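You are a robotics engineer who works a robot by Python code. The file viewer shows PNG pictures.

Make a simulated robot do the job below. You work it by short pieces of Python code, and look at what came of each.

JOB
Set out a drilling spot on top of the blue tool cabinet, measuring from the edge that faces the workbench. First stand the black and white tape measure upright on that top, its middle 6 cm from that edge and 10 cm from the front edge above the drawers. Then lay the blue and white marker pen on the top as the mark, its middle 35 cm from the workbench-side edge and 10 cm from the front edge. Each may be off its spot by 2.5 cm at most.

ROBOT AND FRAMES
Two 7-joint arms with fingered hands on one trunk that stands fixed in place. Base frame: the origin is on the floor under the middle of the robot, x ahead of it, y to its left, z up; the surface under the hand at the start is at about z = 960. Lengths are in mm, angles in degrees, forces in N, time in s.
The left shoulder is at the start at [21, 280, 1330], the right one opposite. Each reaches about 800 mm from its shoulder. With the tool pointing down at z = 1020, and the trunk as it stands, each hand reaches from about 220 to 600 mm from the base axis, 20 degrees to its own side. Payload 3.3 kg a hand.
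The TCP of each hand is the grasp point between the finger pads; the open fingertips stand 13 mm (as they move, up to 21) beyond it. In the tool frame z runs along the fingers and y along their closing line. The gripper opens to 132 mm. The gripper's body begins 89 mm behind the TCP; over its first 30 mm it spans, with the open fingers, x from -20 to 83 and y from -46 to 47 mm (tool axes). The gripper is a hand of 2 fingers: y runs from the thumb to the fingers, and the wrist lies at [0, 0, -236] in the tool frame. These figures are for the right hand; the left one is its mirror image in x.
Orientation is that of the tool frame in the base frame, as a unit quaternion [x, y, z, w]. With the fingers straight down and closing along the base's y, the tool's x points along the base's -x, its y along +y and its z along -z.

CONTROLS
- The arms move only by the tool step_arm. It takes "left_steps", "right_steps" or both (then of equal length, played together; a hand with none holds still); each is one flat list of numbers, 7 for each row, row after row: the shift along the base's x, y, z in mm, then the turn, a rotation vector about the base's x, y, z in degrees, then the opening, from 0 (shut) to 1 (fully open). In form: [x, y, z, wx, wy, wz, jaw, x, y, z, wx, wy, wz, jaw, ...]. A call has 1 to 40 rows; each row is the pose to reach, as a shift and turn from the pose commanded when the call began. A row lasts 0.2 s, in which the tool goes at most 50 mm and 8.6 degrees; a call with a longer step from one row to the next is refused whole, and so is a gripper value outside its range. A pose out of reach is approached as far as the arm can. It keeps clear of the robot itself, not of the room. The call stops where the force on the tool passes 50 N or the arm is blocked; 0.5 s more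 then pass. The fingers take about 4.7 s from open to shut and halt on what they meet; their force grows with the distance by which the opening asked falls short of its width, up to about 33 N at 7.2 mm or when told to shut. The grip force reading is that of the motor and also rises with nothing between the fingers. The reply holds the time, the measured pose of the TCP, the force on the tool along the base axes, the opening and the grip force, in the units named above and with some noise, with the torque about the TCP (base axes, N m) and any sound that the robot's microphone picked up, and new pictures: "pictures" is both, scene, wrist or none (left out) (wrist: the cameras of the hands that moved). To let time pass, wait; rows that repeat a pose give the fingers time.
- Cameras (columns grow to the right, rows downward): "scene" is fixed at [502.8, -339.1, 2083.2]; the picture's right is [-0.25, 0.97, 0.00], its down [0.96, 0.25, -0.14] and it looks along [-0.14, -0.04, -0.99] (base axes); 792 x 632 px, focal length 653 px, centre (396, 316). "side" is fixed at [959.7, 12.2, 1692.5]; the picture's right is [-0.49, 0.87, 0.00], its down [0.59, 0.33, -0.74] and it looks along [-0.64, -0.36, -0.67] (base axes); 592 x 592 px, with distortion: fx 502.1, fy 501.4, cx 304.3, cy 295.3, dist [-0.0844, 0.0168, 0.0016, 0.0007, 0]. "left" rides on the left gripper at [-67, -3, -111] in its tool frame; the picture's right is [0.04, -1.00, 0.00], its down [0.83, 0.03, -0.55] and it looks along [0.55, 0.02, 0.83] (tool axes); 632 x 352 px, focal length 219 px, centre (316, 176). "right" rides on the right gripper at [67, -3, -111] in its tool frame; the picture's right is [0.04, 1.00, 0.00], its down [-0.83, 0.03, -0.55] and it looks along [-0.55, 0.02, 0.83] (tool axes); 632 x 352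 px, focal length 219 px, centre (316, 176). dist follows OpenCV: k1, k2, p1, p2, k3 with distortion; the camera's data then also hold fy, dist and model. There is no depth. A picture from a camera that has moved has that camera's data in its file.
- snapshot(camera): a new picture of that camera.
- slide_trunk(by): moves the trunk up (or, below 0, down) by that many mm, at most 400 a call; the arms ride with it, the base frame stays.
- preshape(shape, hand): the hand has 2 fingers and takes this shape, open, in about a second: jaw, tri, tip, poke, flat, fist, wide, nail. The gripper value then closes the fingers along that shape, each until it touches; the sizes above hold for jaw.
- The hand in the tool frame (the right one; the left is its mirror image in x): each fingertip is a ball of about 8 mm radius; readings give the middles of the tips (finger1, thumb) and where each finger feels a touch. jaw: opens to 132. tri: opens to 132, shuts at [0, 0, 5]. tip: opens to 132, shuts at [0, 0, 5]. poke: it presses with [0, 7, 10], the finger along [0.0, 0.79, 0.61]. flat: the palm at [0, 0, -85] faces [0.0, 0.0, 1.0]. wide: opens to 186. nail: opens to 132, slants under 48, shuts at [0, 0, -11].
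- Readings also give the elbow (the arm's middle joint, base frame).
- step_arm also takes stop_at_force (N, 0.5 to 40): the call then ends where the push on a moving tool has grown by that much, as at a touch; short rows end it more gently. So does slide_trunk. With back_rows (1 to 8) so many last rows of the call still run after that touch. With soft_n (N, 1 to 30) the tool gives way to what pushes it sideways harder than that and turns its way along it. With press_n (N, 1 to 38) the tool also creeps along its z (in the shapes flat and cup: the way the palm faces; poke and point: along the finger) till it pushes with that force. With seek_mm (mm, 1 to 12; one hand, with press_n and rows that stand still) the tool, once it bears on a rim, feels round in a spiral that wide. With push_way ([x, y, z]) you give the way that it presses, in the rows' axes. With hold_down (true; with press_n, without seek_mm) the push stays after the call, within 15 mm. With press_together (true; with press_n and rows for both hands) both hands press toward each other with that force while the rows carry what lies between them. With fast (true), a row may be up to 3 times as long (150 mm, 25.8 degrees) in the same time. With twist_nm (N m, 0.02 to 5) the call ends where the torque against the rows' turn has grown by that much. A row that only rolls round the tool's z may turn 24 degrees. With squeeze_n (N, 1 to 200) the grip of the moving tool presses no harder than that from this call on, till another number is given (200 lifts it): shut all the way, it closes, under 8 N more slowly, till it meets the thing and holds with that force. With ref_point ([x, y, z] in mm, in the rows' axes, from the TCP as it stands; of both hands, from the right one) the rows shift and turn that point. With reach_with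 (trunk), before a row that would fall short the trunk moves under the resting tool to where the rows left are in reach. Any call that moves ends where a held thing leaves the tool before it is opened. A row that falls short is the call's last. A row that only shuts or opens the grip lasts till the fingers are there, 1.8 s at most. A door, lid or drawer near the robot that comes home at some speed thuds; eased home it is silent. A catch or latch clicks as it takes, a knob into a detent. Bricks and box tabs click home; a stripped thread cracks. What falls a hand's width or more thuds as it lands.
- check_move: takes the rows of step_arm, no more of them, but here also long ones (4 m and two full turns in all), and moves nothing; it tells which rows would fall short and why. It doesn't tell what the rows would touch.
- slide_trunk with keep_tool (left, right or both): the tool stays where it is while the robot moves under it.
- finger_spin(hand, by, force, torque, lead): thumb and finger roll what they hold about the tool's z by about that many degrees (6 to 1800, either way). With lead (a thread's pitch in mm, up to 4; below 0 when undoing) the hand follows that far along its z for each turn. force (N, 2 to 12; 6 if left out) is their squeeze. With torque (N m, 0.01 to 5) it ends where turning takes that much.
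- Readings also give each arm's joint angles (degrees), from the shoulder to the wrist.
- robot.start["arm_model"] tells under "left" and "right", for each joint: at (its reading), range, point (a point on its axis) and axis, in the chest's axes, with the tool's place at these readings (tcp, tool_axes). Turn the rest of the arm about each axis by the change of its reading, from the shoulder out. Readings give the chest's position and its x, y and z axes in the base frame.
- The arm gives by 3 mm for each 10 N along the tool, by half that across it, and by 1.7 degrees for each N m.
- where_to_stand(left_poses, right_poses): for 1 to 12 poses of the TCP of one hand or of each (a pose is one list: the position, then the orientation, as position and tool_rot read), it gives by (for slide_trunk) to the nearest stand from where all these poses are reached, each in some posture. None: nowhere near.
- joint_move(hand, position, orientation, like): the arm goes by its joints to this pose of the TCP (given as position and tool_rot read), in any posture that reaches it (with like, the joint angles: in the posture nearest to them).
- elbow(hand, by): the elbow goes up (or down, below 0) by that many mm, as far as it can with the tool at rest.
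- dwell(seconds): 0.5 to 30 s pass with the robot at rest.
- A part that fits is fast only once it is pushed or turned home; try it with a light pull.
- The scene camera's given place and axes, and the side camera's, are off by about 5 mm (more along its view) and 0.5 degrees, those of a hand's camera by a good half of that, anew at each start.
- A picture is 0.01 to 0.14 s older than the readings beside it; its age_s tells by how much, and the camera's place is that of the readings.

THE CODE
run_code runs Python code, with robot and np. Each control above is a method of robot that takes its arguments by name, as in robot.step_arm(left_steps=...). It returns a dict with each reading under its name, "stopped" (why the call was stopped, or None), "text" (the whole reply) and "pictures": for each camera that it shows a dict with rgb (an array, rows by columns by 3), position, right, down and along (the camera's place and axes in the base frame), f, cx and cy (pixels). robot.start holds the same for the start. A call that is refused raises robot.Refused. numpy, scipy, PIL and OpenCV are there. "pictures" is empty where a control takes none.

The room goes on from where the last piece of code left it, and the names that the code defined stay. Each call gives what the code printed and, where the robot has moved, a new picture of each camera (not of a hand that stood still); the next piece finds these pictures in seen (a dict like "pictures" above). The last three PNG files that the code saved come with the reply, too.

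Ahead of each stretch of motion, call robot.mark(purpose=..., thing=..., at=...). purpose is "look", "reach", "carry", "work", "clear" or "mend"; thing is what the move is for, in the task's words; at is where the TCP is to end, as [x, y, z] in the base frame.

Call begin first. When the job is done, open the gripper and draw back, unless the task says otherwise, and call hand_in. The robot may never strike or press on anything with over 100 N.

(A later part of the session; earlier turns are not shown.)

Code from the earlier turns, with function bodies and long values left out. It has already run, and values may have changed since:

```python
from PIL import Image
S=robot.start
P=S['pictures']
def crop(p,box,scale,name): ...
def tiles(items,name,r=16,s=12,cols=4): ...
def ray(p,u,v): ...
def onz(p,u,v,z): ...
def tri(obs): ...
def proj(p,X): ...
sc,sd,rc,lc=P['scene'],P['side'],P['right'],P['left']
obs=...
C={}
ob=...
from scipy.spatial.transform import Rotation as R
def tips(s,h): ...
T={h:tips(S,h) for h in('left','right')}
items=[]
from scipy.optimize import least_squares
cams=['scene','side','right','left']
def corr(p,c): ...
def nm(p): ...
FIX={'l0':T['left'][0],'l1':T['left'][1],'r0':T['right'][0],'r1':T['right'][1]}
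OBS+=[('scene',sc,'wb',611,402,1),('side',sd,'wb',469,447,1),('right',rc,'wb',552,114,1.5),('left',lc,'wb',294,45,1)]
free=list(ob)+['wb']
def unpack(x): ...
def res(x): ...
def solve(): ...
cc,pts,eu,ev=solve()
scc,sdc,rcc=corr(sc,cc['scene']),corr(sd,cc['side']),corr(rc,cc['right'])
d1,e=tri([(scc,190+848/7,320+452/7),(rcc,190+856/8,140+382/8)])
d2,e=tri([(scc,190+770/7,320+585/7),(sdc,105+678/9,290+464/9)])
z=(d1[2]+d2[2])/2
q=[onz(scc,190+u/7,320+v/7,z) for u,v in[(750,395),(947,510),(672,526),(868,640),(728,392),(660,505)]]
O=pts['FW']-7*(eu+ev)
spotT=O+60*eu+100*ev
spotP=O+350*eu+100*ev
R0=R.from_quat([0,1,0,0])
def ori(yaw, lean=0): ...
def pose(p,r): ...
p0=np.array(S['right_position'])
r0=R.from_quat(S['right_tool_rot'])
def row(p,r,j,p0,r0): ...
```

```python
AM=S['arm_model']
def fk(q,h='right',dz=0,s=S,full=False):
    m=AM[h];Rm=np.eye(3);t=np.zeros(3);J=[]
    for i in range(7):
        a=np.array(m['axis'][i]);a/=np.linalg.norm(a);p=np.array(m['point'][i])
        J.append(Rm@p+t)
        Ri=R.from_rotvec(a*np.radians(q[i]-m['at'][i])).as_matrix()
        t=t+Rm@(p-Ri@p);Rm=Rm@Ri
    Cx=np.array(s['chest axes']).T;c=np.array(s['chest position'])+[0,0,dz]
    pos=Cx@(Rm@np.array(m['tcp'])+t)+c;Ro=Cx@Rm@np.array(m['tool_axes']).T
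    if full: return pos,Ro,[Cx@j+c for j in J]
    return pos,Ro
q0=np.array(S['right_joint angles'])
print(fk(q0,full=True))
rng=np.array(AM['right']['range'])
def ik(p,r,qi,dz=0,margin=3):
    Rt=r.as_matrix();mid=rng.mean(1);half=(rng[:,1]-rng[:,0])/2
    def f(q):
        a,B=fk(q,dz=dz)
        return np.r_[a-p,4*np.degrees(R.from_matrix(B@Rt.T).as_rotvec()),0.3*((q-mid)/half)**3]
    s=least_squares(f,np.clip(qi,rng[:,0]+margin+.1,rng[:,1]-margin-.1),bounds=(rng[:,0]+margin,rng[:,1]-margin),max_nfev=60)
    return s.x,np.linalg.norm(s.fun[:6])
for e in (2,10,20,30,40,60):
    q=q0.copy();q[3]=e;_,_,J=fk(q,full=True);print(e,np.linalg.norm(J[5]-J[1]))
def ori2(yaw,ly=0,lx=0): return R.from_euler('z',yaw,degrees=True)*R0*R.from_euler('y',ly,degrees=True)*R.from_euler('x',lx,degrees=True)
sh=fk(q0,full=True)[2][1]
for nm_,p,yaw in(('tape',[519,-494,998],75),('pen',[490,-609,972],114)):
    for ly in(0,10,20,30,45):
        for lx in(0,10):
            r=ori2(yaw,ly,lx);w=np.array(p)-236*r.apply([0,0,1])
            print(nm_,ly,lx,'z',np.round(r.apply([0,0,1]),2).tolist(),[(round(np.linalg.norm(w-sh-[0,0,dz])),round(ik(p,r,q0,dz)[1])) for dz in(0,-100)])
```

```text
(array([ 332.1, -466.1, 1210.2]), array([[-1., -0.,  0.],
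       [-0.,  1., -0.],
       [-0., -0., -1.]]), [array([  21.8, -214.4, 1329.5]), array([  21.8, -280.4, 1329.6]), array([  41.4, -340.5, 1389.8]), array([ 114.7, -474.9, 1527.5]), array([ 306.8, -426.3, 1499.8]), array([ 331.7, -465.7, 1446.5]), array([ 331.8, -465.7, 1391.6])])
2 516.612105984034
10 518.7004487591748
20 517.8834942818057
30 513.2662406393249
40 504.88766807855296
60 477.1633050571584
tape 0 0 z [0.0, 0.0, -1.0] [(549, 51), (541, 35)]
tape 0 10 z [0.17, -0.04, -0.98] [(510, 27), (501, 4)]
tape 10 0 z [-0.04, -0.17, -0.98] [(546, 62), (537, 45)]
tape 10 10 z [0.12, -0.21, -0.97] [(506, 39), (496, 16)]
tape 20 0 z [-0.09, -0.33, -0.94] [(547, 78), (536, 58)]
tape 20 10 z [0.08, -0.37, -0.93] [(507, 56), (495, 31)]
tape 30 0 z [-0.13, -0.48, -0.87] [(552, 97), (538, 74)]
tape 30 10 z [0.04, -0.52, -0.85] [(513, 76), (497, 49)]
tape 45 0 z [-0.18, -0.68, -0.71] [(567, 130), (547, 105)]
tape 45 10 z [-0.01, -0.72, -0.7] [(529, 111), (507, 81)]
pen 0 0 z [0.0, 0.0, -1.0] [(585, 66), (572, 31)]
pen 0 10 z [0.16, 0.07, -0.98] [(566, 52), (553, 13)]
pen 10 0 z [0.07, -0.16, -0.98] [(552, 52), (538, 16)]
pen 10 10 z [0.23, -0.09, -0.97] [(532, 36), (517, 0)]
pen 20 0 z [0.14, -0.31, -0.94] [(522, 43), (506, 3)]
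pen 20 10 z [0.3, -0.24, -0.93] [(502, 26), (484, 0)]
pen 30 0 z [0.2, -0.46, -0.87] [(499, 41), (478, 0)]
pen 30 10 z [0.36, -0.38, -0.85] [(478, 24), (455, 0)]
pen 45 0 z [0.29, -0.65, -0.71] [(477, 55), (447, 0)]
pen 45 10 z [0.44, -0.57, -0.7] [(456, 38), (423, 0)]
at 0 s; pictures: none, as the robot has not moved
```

```python
import time
t0=time.time()
qa=np.array([-55,130,10,40,-50,80,0.])
for dz in(-120,-180,-240):
    for ly in(0,-10,-20):
        out=[]
        for lx in(6,8,10,12):
            q,e=ik([519,-494,998],ori2(75,ly,lx),qa,dz,margin=2);out.append((lx,round(e,1),np.round(q).astype(int).tolist() if e<1 else ''))
        print('pick',dz,ly,out)
        out=[]
        for yaw in(75,45,15):
          for lx in(0,10):
            q,e=ik([537,-285,998],ori2(yaw,ly,lx),qa,dz,margin=2);out.append((yaw,lx,round(e,1),np.round(q).astype(int).tolist() if e<1 else ''))
        print('   place',out)
print(time.time()-t0)
```

```text
pick -120 0 [(6, np.float64(15.3), ''), (8, np.float64(9.0), ''), (10, np.float64(2.8), ''), (12, np.float64(0.0), [-59, 145, 32, 58, -57, 34, -49])]
   place [(75, 0, np.float64(65.9), ''), (75, 10, np.float64(45.8), ''), (45, 0, np.float64(65.9), ''), (45, 10, np.float64(60.9), ''), (15, 0, np.float64(66.0), ''), (15, 10, np.float64(77.0), '')]
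pick -120 -10 [(6, np.float64(7.2), ''), (8, np.float64(1.0), [-62, 145, 27, 47, -51, 52, -52]), (10, np.float64(0.0), [-57, 144, 18, 57, -36, 49, -39]), (12, np.float64(0.0), [-55, 142, 21, 61, -39, 44, -41])]
   place [(75, 0, np.float64(44.0), ''), (75, 10, np.float64(21.8), ''), (45, 0, np.float64(35.5), ''), (45, 10, np.float64(30.3), ''), (15, 0, np.float64(36.2), ''), (15, 10, np.float64(49.3), '')]
pick -120 -20 [(6, np.float64(0.0), [-61, 143, 7, 48, -6, 66, -20]), (8, np.float64(0.0), [-59, 141, 10, 52, -13, 61, -26]), (10, np.float64(0.0), [-57, 139, 13, 56, -19, 57, -30]), (12, np.float64(0.0), [-55, 137, 16, 59, -23, 52, -33])]
   place [(75, 0, np.float64(24.5), ''), (75, 10, np.float64(0.2), [-64, 145, 55, 76, -52, 27, -25]), (45, 0, np.float64(5.7), ''), (45, 10, np.float64(0.1), [-64, 145, 61, 85, -58, 10, 10]), (15, 0, np.float64(7.6), ''), (15, 10, np.float64(23.8), '')]
pick -180 0 [(6, np.float64(24.5), ''), (8, np.float64(18.2), ''), (10, np.float64(11.8), ''), (12, np.float64(5.5), '')]
   place [(75, 0, np.float64(69.2), ''), (75, 10, np.float64(47.6), ''), (45, 0, np.float64(69.2), ''), (45, 10, np.float64(62.7), ''), (15, 0, np.float64(69.2), ''), (15, 10, np.float64(79.6), '')]
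pick -180 -10 [(6, np.float64(18.0), ''), (8, np.float64(11.7), ''), (10, np.float64(5.4), ''), (12, np.float64(0.0), [-51, 145, 22, 54, -50, 52, -48])]
   place [(75, 0, np.float64(47.6), ''), (75, 10, np.float64(24.1), ''), (45, 0, np.float64(38.4), ''), (45, 10, np.float64(31.5), ''), (15, 0, np.float64(38.4), ''), (15, 10, np.float64(50.2), '')]
pick -180 -20 [(6, np.float64(0.0), [-55, 145, 1, 45, 2, 74, -12]), (8, np.float64(0.0), [-53, 144, 5, 50, -10, 69, -22]), (10, np.float64(0.0), [-50, 143, 8, 53, -19, 64, -28]), (12, np.float64(0.0), [-49, 141, 13, 56, -27, 60, -34])]
   place [(75, 0, np.float64(28.3), ''), (75, 10, np.float64(2.6), ''), (45, 0, np.float64(8.2), ''), (45, 10, np.float64(0.5), [-64, 145, 75, 79, -74, 11, 3]), (15, 0, np.float64(8.3), ''), (15, 10, np.float64(22.8), '')]
pick -240 0 [(6, np.float64(39.0), ''), (8, np.float64(32.7), ''), (10, np.float64(26.3), ''), (12, np.float64(19.9), '')]
   place [(75, 0, np.float64(81.0), ''), (75, 10, np.float64(58.6), ''), (45, 0, np.float64(81.0), ''), (45, 10, np.float64(74.1), ''), (15, 0, np.float64(81.1), ''), (15, 10, np.float64(91.1), '')]
pick -240 -10 [(6, np.float64(33.1), ''), (8, np.float64(26.8), ''), (10, np.float64(20.4), ''), (12, np.float64(14.1), '')]
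   place [(75, 0, np.float64(59.0), ''), (75, 10, np.float64(34.9), ''), (45, 0, np.float64(49.7), ''), (45, 10, np.float64(42.0), ''), (15, 0, np.float64(49.5), ''), (15, 10, np.float64(60.8), '')]
pick -240 -20 [(6, np.float64(0.0), [-55, 145, 0, 33, 18, 85, 4]), (8, np.float64(0.0), [-51, 145, -4, 40, 22, 80, 7]), (10, np.float64(0.0), [-50, 145, -9, 42, 33, 75, 15]), (12, np.float64(0.0), [-45, 145, 7, 51, -23, 70, -29])]
   place [(75, 0, np.float64(39.6), ''), (75, 10, np.float64(13.8), ''), (45, 0, np.float64(19.2), ''), (45, 10, np.float64(10.4), ''), (15, 0, np.float64(18.4), ''), (15, 10, np.float64(31.7), '')]
3.009368419647217
at 0 s; pictures: none, as the robot has not moved
```

```python
GT=np.array([519.3,-494,999]);GP=np.array([490,-609,972.])
def sh_(q,e): return np.round(q).astype(int).tolist() if e<1 else round(float(e))
for dz in(-80,-110,-140):
    for ly in(-25,-30):
        r=ori2(75,ly,7);z=r.apply([0,0,1])
        print(dz,ly,'pre',sh_(*ik(GT-80*z,r,qa,dz,2)),'pick',sh_(*ik(GT,r,qa,dz,2)),'lift',sh_(*ik(GT+[0,0,35],r,qa,dz,2)))
        for yaw in(45,35):
            r=ori2(yaw,ly,0);z=r.apply([0,0,1]);p=np.array([537,-285,999])
            print('    ',yaw,'over',sh_(*ik(p+[0,0,35],r,qa,dz,2)),'place',sh_(*ik(p,r,qa,dz,2)),'back',sh_(*ik(p-80*z,r,qa,dz,2)))
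    for ly,lx in((20,0),(25,0),(30,0),(20,4),(15,6)):
        r=ori2(114,ly,lx);z=r.apply([0,0,1]);p=np.array([331,-489,972])
        print('  pen',ly,lx,'pre',sh_(*ik(GP-60*z,r,qa,dz,2)),'pick',sh_(*ik(GP,r,qa,dz,2)),'lift',sh_(*ik(GP+[0,0,30],r,qa,dz,2)),'place',sh_(*ik(p,r,q0,dz,2)),'back',sh_(*ik(p+[0,0,100],r,q0,dz,2)))
```

```text
-80 -25 pre [-58, 137, 5, 44, 1, 73, -18] pick 8 lift [-63, 139, 10, 47, -2, 67, -19]
     45 over [-59, 145, 44, 82, -39, 26, 10] place [-63, 145, 42, 82, -34, 23, 11] back [-51, 140, 42, 88, -43, 29, 9]
     35 over [-58, 144, 46, 86, -41, 19, 21] place [-62, 144, 44, 87, -36, 16, 22] back [-49, 139, 44, 93, -45, 21, 21]
-80 -30 pre [-64, 134, 13, 37, -2, 79, -22] pick 14 lift 5
     45 over [-58, 141, 41, 87, -31, 23, 12] place [-62, 141, 39, 87, -26, 20, 12] back [-48, 135, 38, 93, -36, 25, 10]
     35 over [-57, 140, 43, 92, -34, 15, 22] place [-61, 141, 40, 91, -29, 12, 22] back [-47, 134, 40, 100, -38, 16, 22]
  pen 20 0 pre [-57, 144, 20, 62, -56, 25, -91] pick 4 lift [-63, 145, 16, 55, -49, 29, -90] place [-40, 131, 17, 122, -60, -6, -57] back [-20, 135, 16, 123, -67, 11, -61]
  pen 25 0 pre [-55, 142, 24, 70, -59, 14, -87] pick [-64, 145, 14, 63, -44, 18, -82] lift [-62, 143, 22, 61, -53, 17, -89] place [-43, 134, 19, 126, -63, -12, -51] back [-22, 137, 18, 127, -68, 6, -56]
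  pen 30 0 pre [-55, 141, 26, 77, -61, 5, -83] pick [-64, 143, 19, 68, -49, 8, -82] lift [-61, 141, 25, 67, -56, 7, -87] place [-47, 137, 21, 129, -66, -17, -43] back [-25, 139, 20, 131, -70, 1, -49]
  pen 20 4 pre [-53, 139, 21, 68, -54, 20, -91] pick [-64, 140, 18, 61, -43, 22, -88] lift [-60, 140, 18, 61, -47, 24, -91] place [-36, 127, 14, 125, -58, -10, -59] back [-16, 132, 13, 125, -65, 8, -62]
  pen 15 6 pre [-53, 139, 16, 63, -48, 30, -92] pick [-63, 141, 11, 57, -35, 32, -85] lift [-60, 141, 13, 56, -41, 34, -90] place [-31, 123, 10, 123, -55, -5, -66] back [-12, 130, 9, 122, -62, 13, -68]
-110 -25 pre [-56, 138, 3, 42, 4, 77, -14] pick [-64, 139, 11, 47, -2, 66, -20] lift [-59, 140, 8, 46, -1, 70, -17]
     45 over [-56, 145, 46, 81, -43, 29, 10] place [-60, 145, 44, 82, -38, 26, 10] back [-48, 140, 43, 86, -46, 32, 8]
     35 over [-55, 144, 47, 85, -45, 22, 21] place [-59, 144, 45, 86, -40, 19, 21] back [-46, 140, 45, 92, -48, 25, 21]
-110 -30 pre [-62, 134, 11, 34, 2, 83, -17] pick 6 lift [-63, 137, 13, 42, 1, 73, -16]
     45 over [-55, 141, 43, 86, -36, 26, 11] place [-58, 141, 41, 87, -31, 23, 12] back [-45, 135, 40, 92, -40, 29, 9]
     35 over [-54, 140, 45, 91, -38, 18, 22] place [-57, 140, 42, 92, -33, 14, 22] back [-44, 134, 42, 98, -42, 20, 22]
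  pen 20 0 pre [-54, 145, 20, 59, -60, 28, -94] pick [-63, 145, 16, 55, -49, 29, -90] lift [-61, 145, 20, 52, -56, 30, -96] place [-33, 132, 17, 123, -62, -1, -58] back [-16, 137, 16, 121, -68, 17, -64]
  pen 25 0 pre [-52, 143, 23, 69, -61, 17, -89] pick [-62, 143, 22, 61, -53, 17, -89] lift [-58, 143, 21, 61, -56, 19, -92] place [-36, 134, 19, 127, -65, -7, -51] back [-17, 139, 18, 125, -70, 11, -58]
  pen 30 0 pre [-51, 142, 26, 76, -63, 7, -85] pick [-61, 141, 25, 67, -56, 7, -87] lift [-57, 142, 25, 67, -59, 9, -89] place [-40, 138, 21, 130, -67, -12, -44] back [-19, 141, 20, 129, -72, 7, -52]
  pen 20 4 pre [-49, 140, 20, 67, -56, 23, -93] pick [-60, 140, 18, 61, -47, 24, -91] lift [-56, 141, 18, 60, -51, 26, -93] place [-29, 128, 13, 126, -60, -5, -60] back [-11, 135, 13, 124, -67, 14, -64]
  pen 15 6 pre [-50, 141, 15, 61, -51, 34, -94] pick [-60, 141, 13, 56, -41, 34, -90] lift [-57, 142, 12, 55, -44, 37, -92] place [-24, 125, 9, 123, -58, 0, -66] back [-8, 132, 10, 120, -64, 18, -69]
-140 -25 pre [-54, 139, 3, 38, 7, 82, -11] pick [-60, 140, 8, 46, -2, 69, -18] lift [-57, 141, 6, 44, 2, 74, -13]
     45 over [-54, 145, 50, 79, -49, 32, 7] place [-56, 145, 45, 81, -42, 29, 10] back [-45, 142, 44, 83, -49, 36, 7]
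     35 over [-52, 145, 49, 84, -48, 26, 20] place [-56, 144, 47, 86, -44, 22, 21] back [-43, 141, 46, 89, -51, 29, 20]
-140 -30 pre [-60, 136, 11, 30, 2, 88, -15] pick [-64, 136, 14, 42, 1, 73, -17] lift [-60, 137, 11, 40, 2, 77, -14]
     45 over [-52, 141, 45, 85, -40, 29, 11] place [-55, 141, 43, 86, -35, 25, 11] back [-43, 136, 42, 89, -44, 32, 9]
     35 over [-51, 141, 47, 90, -42, 21, 22] place [-54, 140, 44, 91, -38, 17, 22] back [-41, 135, 44, 96, -46, 24, 22]
  pen 20 0 pre [-54, 145, 27, 52, -70, 27, -103] pick [-61, 145, 20, 52, -56, 30, -96] lift [-62, 145, 29, 43, -68, 28, -107] place [-27, 133, 16, 124, -64, 4, -59] back [-12, 140, 16, 118, -70, 22, -67]
  pen 25 0 pre [-49, 145, 22, 67, -64, 20, -92] pick [-58, 143, 21, 61, -56, 19, -92] lift [-55, 145, 20, 59, -59, 23, -94] place [-30, 135, 18, 127, -66, -1, -53] back [-13, 141, 18, 123, -72, 17, -62]
  pen 30 0 pre [-48, 143, 25, 75, -65, 11, -87] pick [-57, 142, 25, 67, -59, 9, -89] lift [-54, 143, 24, 66, -61, 12, -91] place [-33, 138, 20, 131, -69, -6, -46] back [-15, 142, 20, 127, -73, 12, -56]
  pen 20 4 pre [-47, 142, 18, 65, -59, 27, -95] pick [-56, 141, 18, 60, -51, 26, -93] lift [-53, 143, 16, 58, -53, 30, -95] place [-23, 130, 13, 126, -62, 1, -60] back [-8, 137, 14, 121, -68, 19, -67]
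  pen 15 6 pre [-47, 143, 13, 59, -53, 38, -96] pick [-57, 142, 12, 55, -44, 37, -92] lift [-54, 144, 10, 54, -46, 41, -93] place [-18, 127, 9, 123, -60, 5, -66] back [-5, 135, 11, 118, -66, 23, -72]
at 0 s; pictures: none, as the robot has not moved
```

```python
from scipy.spatial.transform import Slerp
rT=ori2(75,-25,6);zT=rT.apply([0,0,1]);preT=GT-80*zT
robot.mark(purpose='reach',thing='black and white tape measure',at=GT.tolist())
s=robot.slide_trunk(by=-130);print(s['text'])
def cur(s): return np.array(s['right_position']),R.from_quat(s['right_tool_rot'])
def ease(t): return t*t*(3-2*t)
def bez(cp,t):
    cp=[np.array(c,float) for c in cp]
    while len(cp)>1: cp=[a*(1-t)+b*t for a,b in zip(cp,cp[1:])]
    return cp[0]
def path(p0,r0,cps,r1,j0,j1,n,tw=(0,1),jw=(0,1)):
    sl=Slerp([0,1],R.concatenate([r0,r1]));rows=[]
    for i in range(1,n+1):
        t=i/n
        a=np.clip((t-tw[0])/(tw[1]-tw[0]),0,1);b=np.clip((t-jw[0])/(jw[1]-jw[0]),0,1)
        rows+=row(bez([p0]+list(cps),ease(t)),sl(ease(a)),j0+(j1-j0)*b,p0,r0)
    return rows
p0,r0=cur(s)
rows=path(p0,r0,[preT-40*zT+[-40,0,0],preT],rT,1,0.56,16)
print(robot.check_move(right_steps=rows)['text'])
rT2=ori2(38,-25,0);pT=np.r_[spotT[:2],999];rP=ori2(114,25,0);zP=rP.apply([0,0,1])
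W=[(GT,rT),(GT+[0,0,35],rT),(pT+[0,0,35],rT2),(pT,rT2),(pT-80*rT2.apply([0,0,1]),rT2),(GP-70*zP,rP),(GP,rP),(GP+[0,0,35],rP),([331,-489,1007],rP),([331,-489,972],rP),([331,-489,1080],rP)]
print(robot.check_move(right_steps=rows+sum([row(p,r,.5,p0,r0) for p,r in W],[]))['text'])
```

```text
time_s: 2.1
left_position: [345.3, -14.7, 1200.7]
left_tool_rot: [0.0, 1.0, 0.0, -0.001]
left_wrist_force: [-0.9, 0.0, -1.1]
left_wrist_torque: [0.02, 0.02, -0.03]
left_width: 131.8
left_grip_force: 0.0
left_shape: jaw
left_fingertips: [[-0.2, 73.8, 5.0], [-0.8, -75.9, 5.7]]
left_joint angles: [160.0, -18.6, -137.8, 68.8, -12.2, 82.9, -56.7]
left_elbow: [142.8, 169.3, 1442.5]
right_position: [334.9, -467.7, 1078.0]
right_tool_rot: [0.0, 1.0, 0.001, -0.001]
right_wrist_force: [0.2, 0.2, -0.7]
right_wrist_torque: [-0.01, -0.01, -0.01]
right_width: 131.7
right_grip_force: 0.1
right_shape: jaw
right_fingertips: [[-0.4, 74.2, 4.8], [0.5, -73.6, 5.6]]
right_joint angles: [-14.3, 139.0, 11.9, 102.5, -66.8, 42.8, 34.1]
right_elbow: [113.0, -467.6, 1407.1]
trunk travel left (down, up): [-481.0, 280.0]
chest position: [8.5, -2.9, 1199.2]
chest axes: [[0.9996, 0.0001, -0.0269], [0.0, 1.0, 0.0021], [0.0269, -0.0021, 0.9996]]
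every row is in reach
right fingertips at the last pose, as now bent (base frame): [[432.0, -500.0, 1061.0], [572.0, -544.0, 1075.0]]
every row is in reach
right fingertips at the last pose, as now bent (base frame): [[263.0, -521.0, 1076.0], [398.0, -460.0, 1077.0]]
at 2 s; pictures: scene, right, left, side
```

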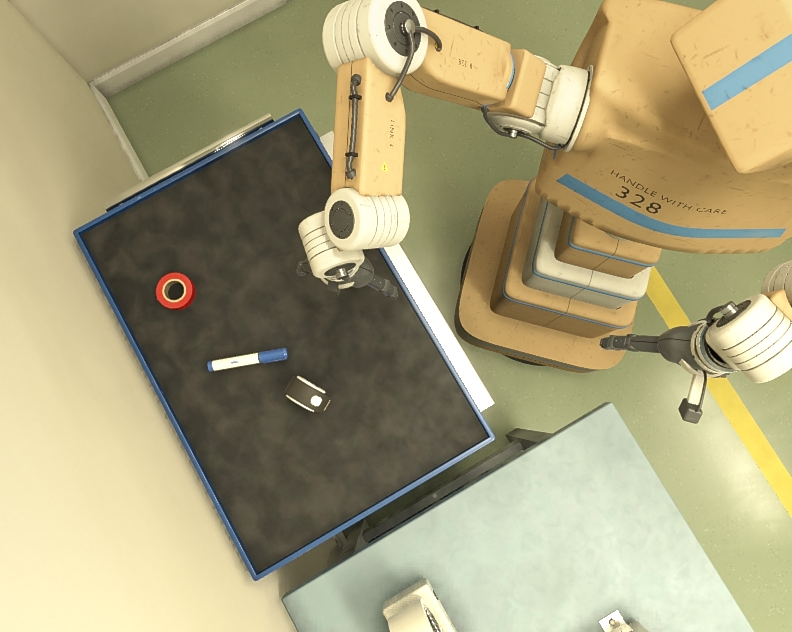

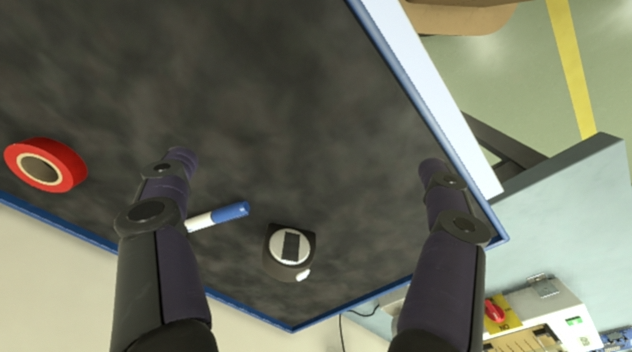

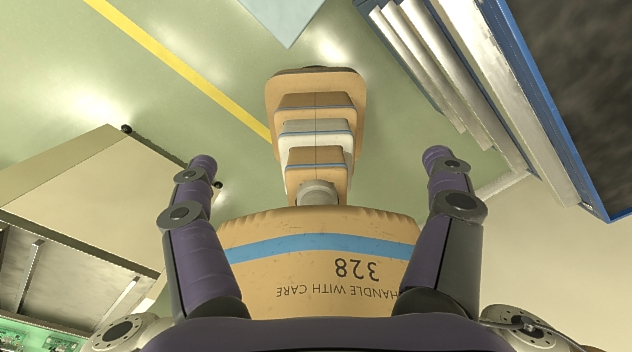

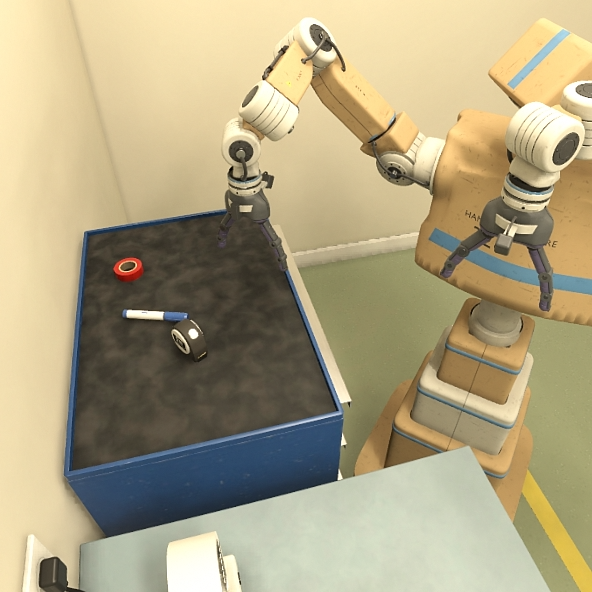

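```python
P1=dict(seen)
rc1=corr(P1['right'],cc['right'])
for k in('FW','BW','button','pen_cap','pen_mid','roll'): print(k,proj(rc1,pts[k]))
print('disc',proj(rc1,d1))
tiles([(P1['right'],tuple(np.round(proj(rc1,pts[k])).astype(int))) for k in('FW','BW','button','pen_cap','pen_mid','roll')],'a.png')
crop(P1['right'],(250,210,330,295),12,'b.png')
robot.mark(purpose='reach',thing='black and white tape measure',at=GT.tolist())
s=robot.step_arm(right_steps=rows);print(s['text'])
```

```text
FW [505.2 239.1]
BW [292.2 331.8]
button [303.9 276.5]
pen_cap [248.  209.7]
pen_mid [214.3 218.6]
roll [ 37.2 169.8]
disc [290.4 247.9]
time_s: 6.5
left_position: [345.3, -14.9, 1199.8]
left_tool_rot: [0.0, 1.0, 0.0, -0.001]
left_wrist_force: [-0.2, -0.8, 0.1]
left_wrist_torque: [-0.02, 0.03, 0.01]
left_width: 131.8
left_grip_force: 0.2
left_shape: jaw
left_fingertips: [[-0.2, 73.8, 5.0], [-0.8, -75.9, 5.7]]
left_joint angles: [160.1, -18.5, -137.6, 69.2, -12.3, 82.7, -56.7]
left_elbow: [141.7, 171.8, 1442.3]
right_position: [499.8, -523.8, 1071.7]
right_tool_rot: [-0.583, 0.781, 0.091, 0.204]
right_wrist_force: [-0.3, -0.5, 0.8]
right_wrist_torque: [-0.05, 0.04, -0.03]
right_width: 72.8
right_grip_force: 0.0
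right_shape: jaw
right_fingertips: [[-0.5, 44.9, 4.7], [-0.2, -44.7, 5.4]]
right_joint angles: [-51.8, 139.9, 7.3, 40.5, -19.8, 80.5, -32.9]
right_elbow: [221.6, -464.3, 1312.8]
right joints allow a turn about the tool's z of: [230.0, -190.0]
trunk travel left (down, up): [-481.0, 280.0]
chest position: [8.6, -2.3, 1199.6]
chest axes: [[0.9996, 0.0001, -0.0276], [0.0, 1.0, 0.0025], [0.0276, -0.0025, 0.9996]]
at 7 s; pictures: scene, right, side, a.png, b.png
```

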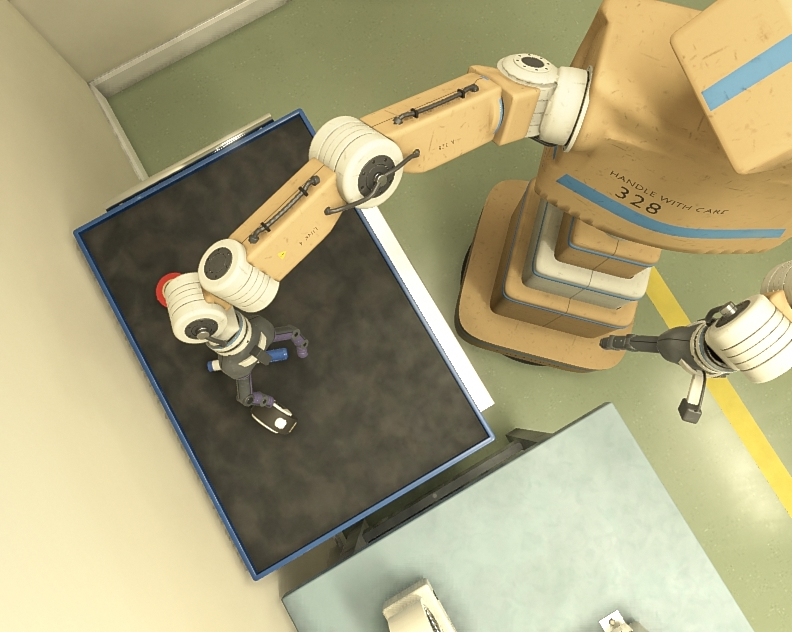

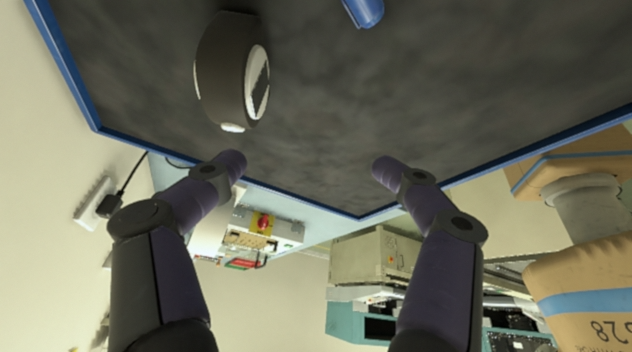

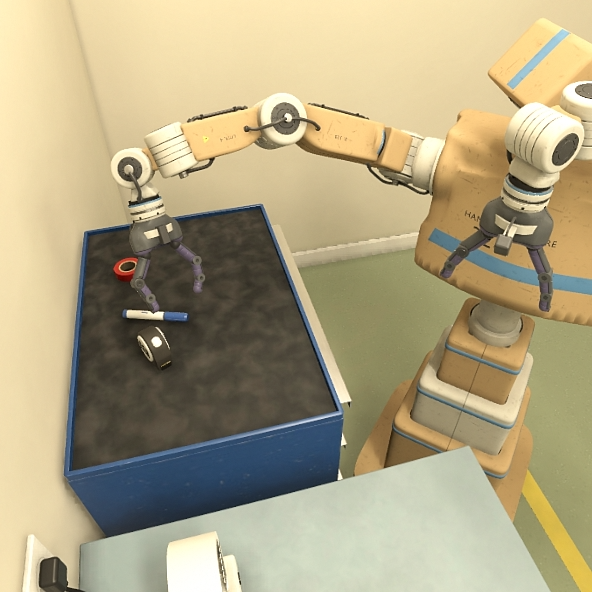

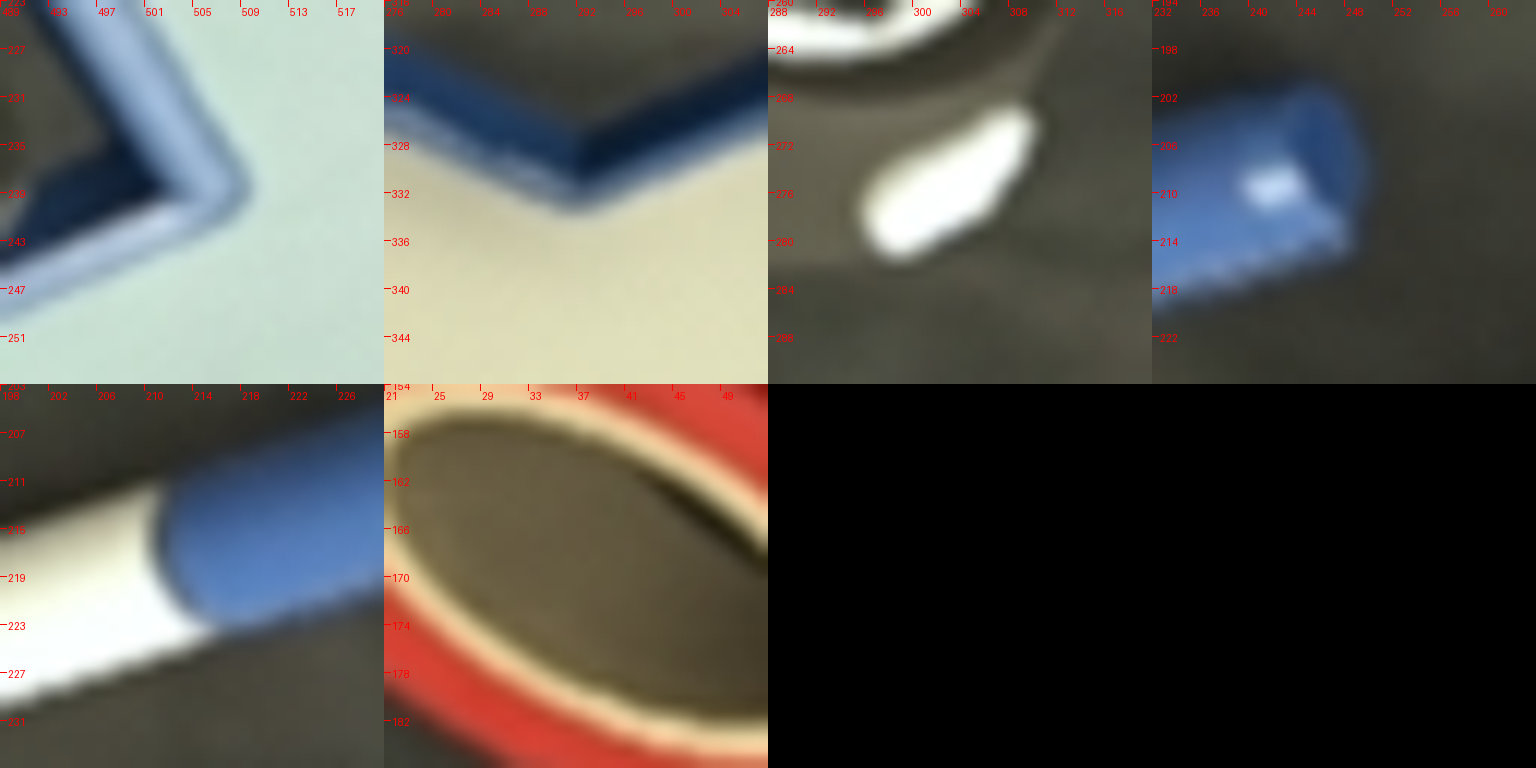

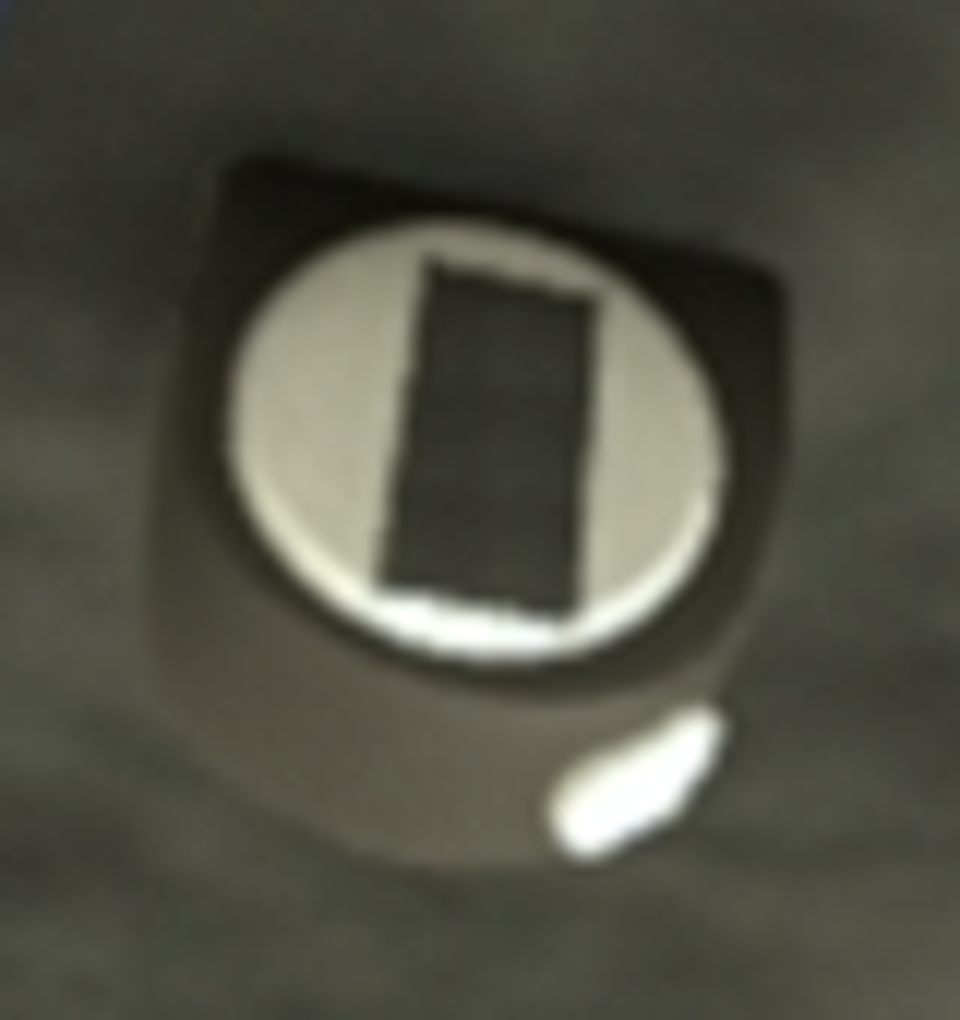

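```python
P2=dict(seen)
P3={k:robot.snapshot(camera=k)['pictures'][k] for k in('scene','side','right')}
def two(a,b,box,sc_,name):
    ims=[Image.fromarray(p['rgb']).crop(box) for p in(a,b)]
    w,h=ims[0].width*sc_,ims[0].height*sc_
    o=Image.new('RGB',(2*w,h))
    for i,im in enumerate(ims): o.paste(im.resize((w,h),Image.BICUBIC),(i*w,0))
    o.save(name)
two(P3['scene'],P2['scene'],(235,375,315,450),10,'a.png')
two(P3['side'],P2['side'],(115,300,195,375),10,'b.png')
two(P3['right'],P2['right'],(175,0,290,145),7,'c.png')
```

```text
at 7 s; pictures: a.png, b.png, c.png
```

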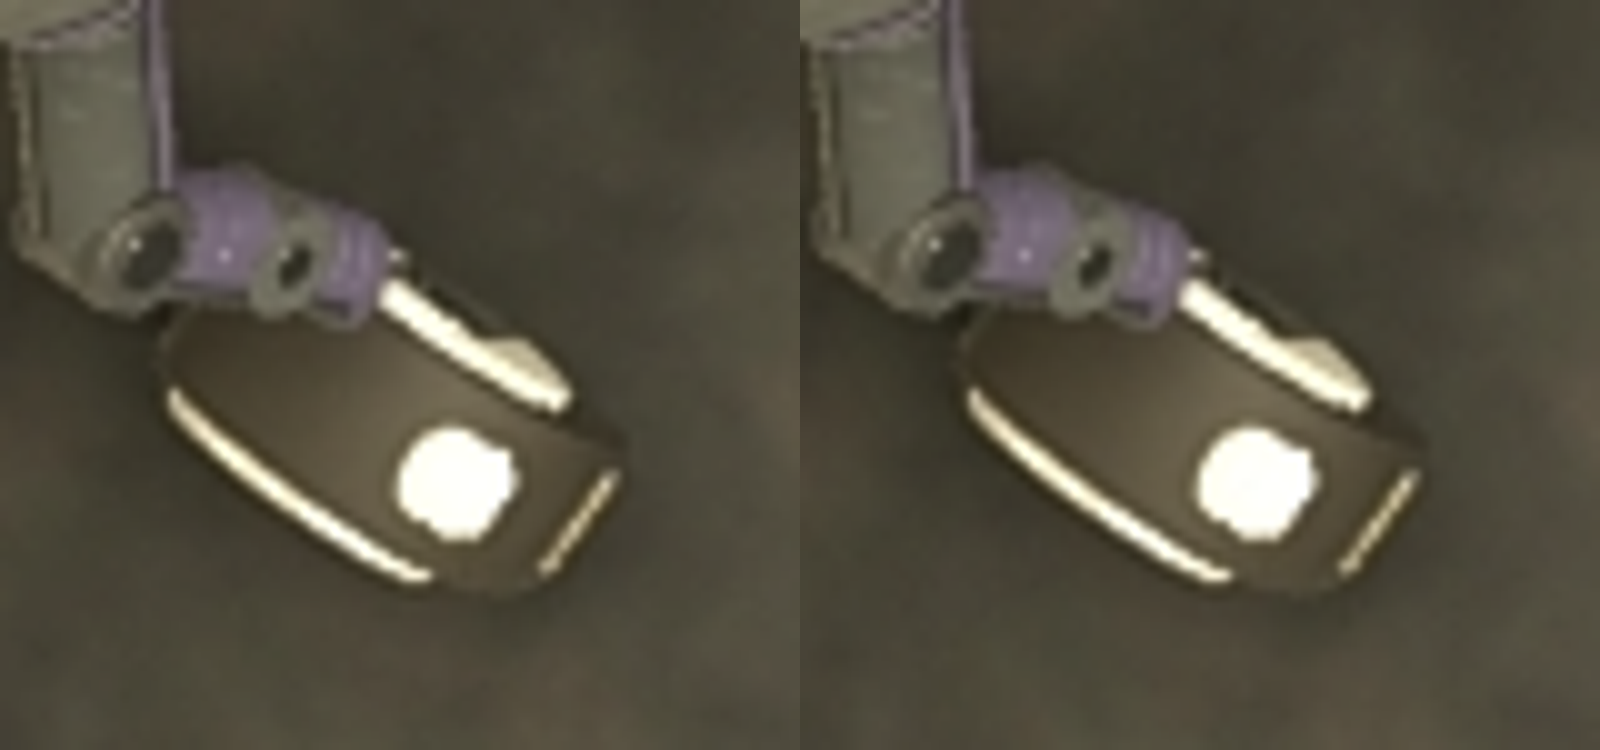

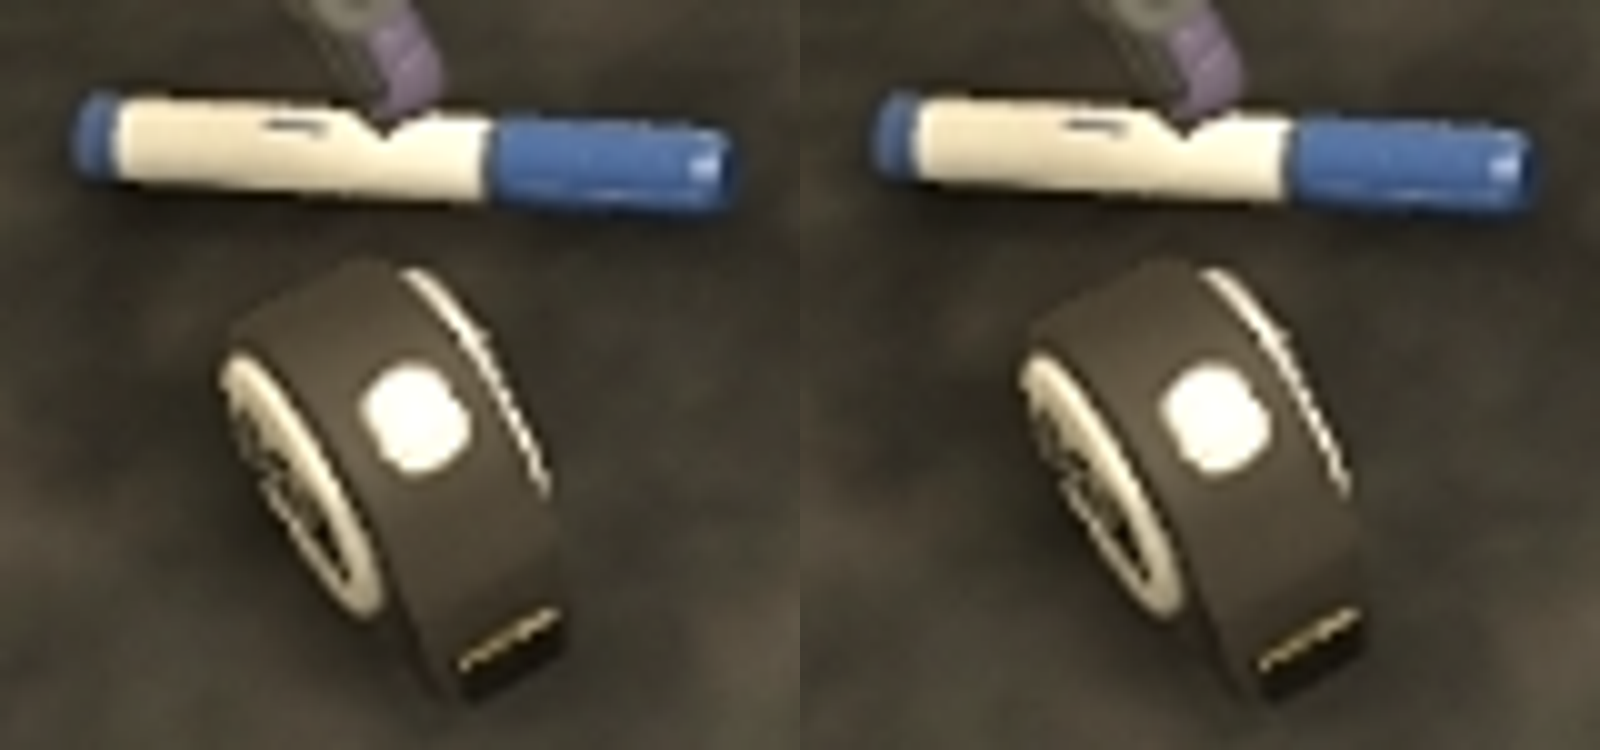

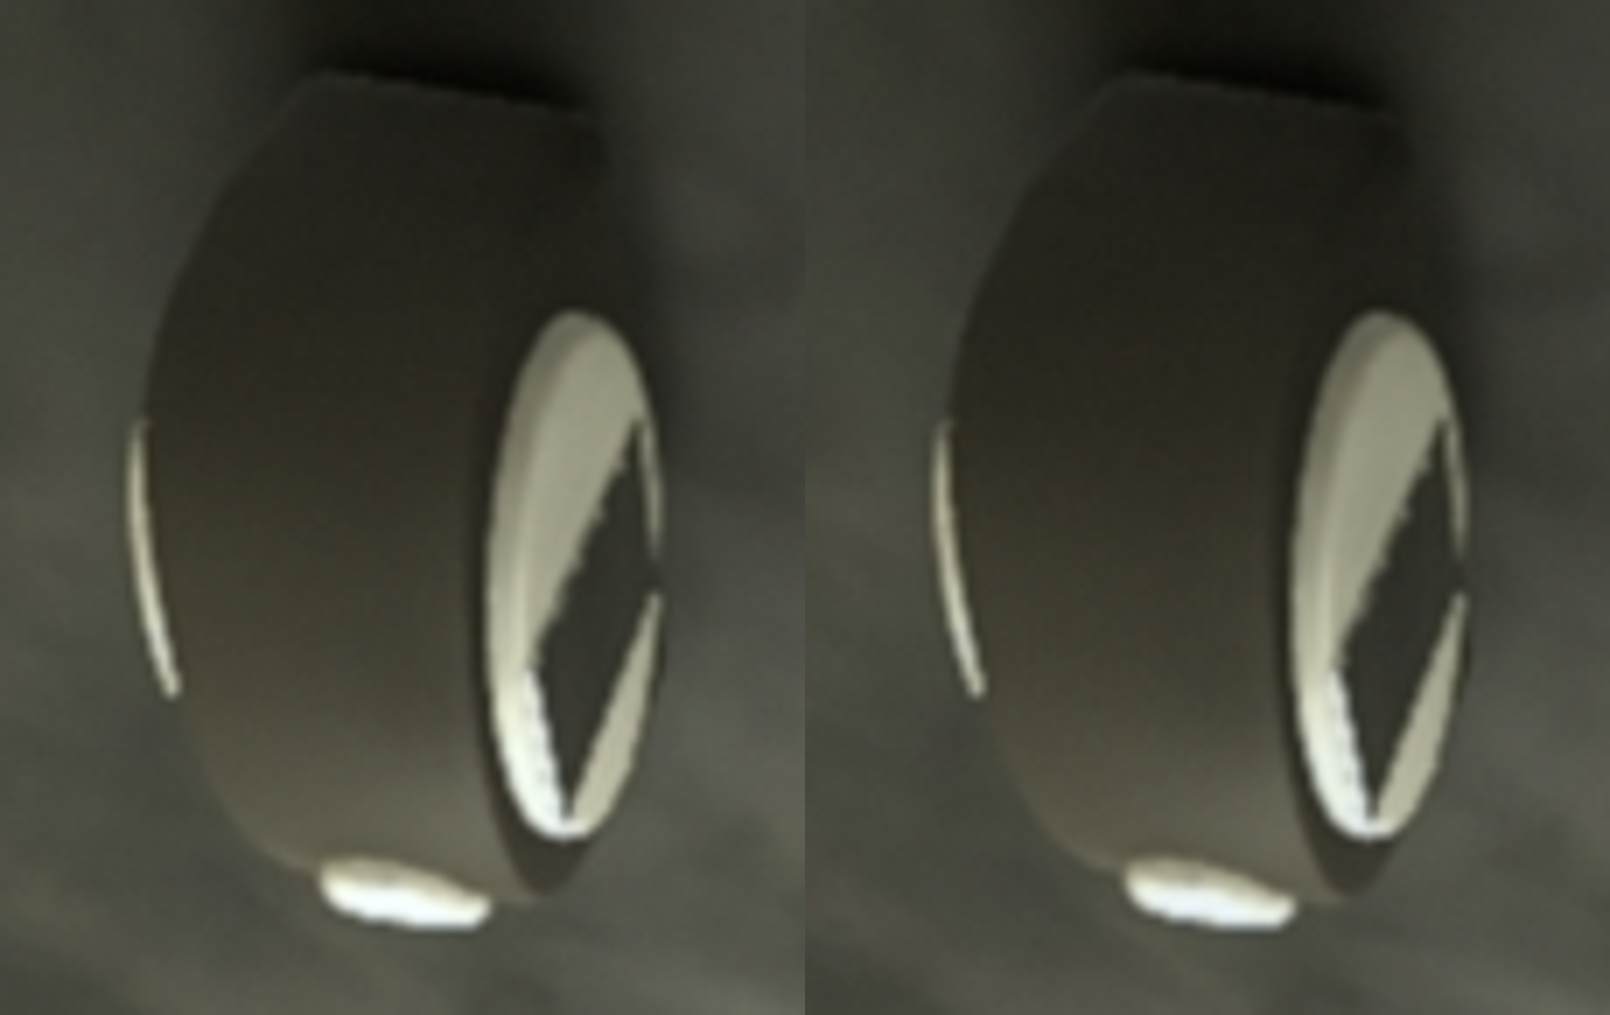

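```python
rc3=corr(P3['right'],cc['right'])
tiles([(P3['right'],tuple(np.round(proj(rc3,pts[k])).astype(int))) for k in('FW','BW','pen_cap')],'a.png',r=20,s=10)
for k in('FW','BW','pen_cap'):print(k,proj(rc3,pts[k]))
pp,rr=cur(s)
tp=[pp+rr.apply(t) for t in s['right_fingertips']]
it=[]
for c in('scene','side','right'):
    for t in tp:
        uv=proj(corr(P3[c],cc[c]),t);print(c,uv);it.append((P3[c],tuple(np.round(uv).astype(int))))
tiles(it,'b.png',r=20,s=10)
b3,e=tri([(scc,235+45.7,375+48.3),(sdc,115+41.6,300+41.8),(rc3,175+405/7,900/7)]);print(b3,e)
```

```text
FW [359.9 220.2]
BW [ 96.7 131.7]
pen_cap [374.9  28.8]
scene [302.4 352.9]
scene [269.3 401.3]
side [197.5 290.3]
side [155.1 309.8]
right [387.4 166. ]
right [236.3 159.6]
[ 573.9 -517.  1025.2] [0.4, 0.5, 0.7]
at 7 s; pictures: a.png, b.png
```

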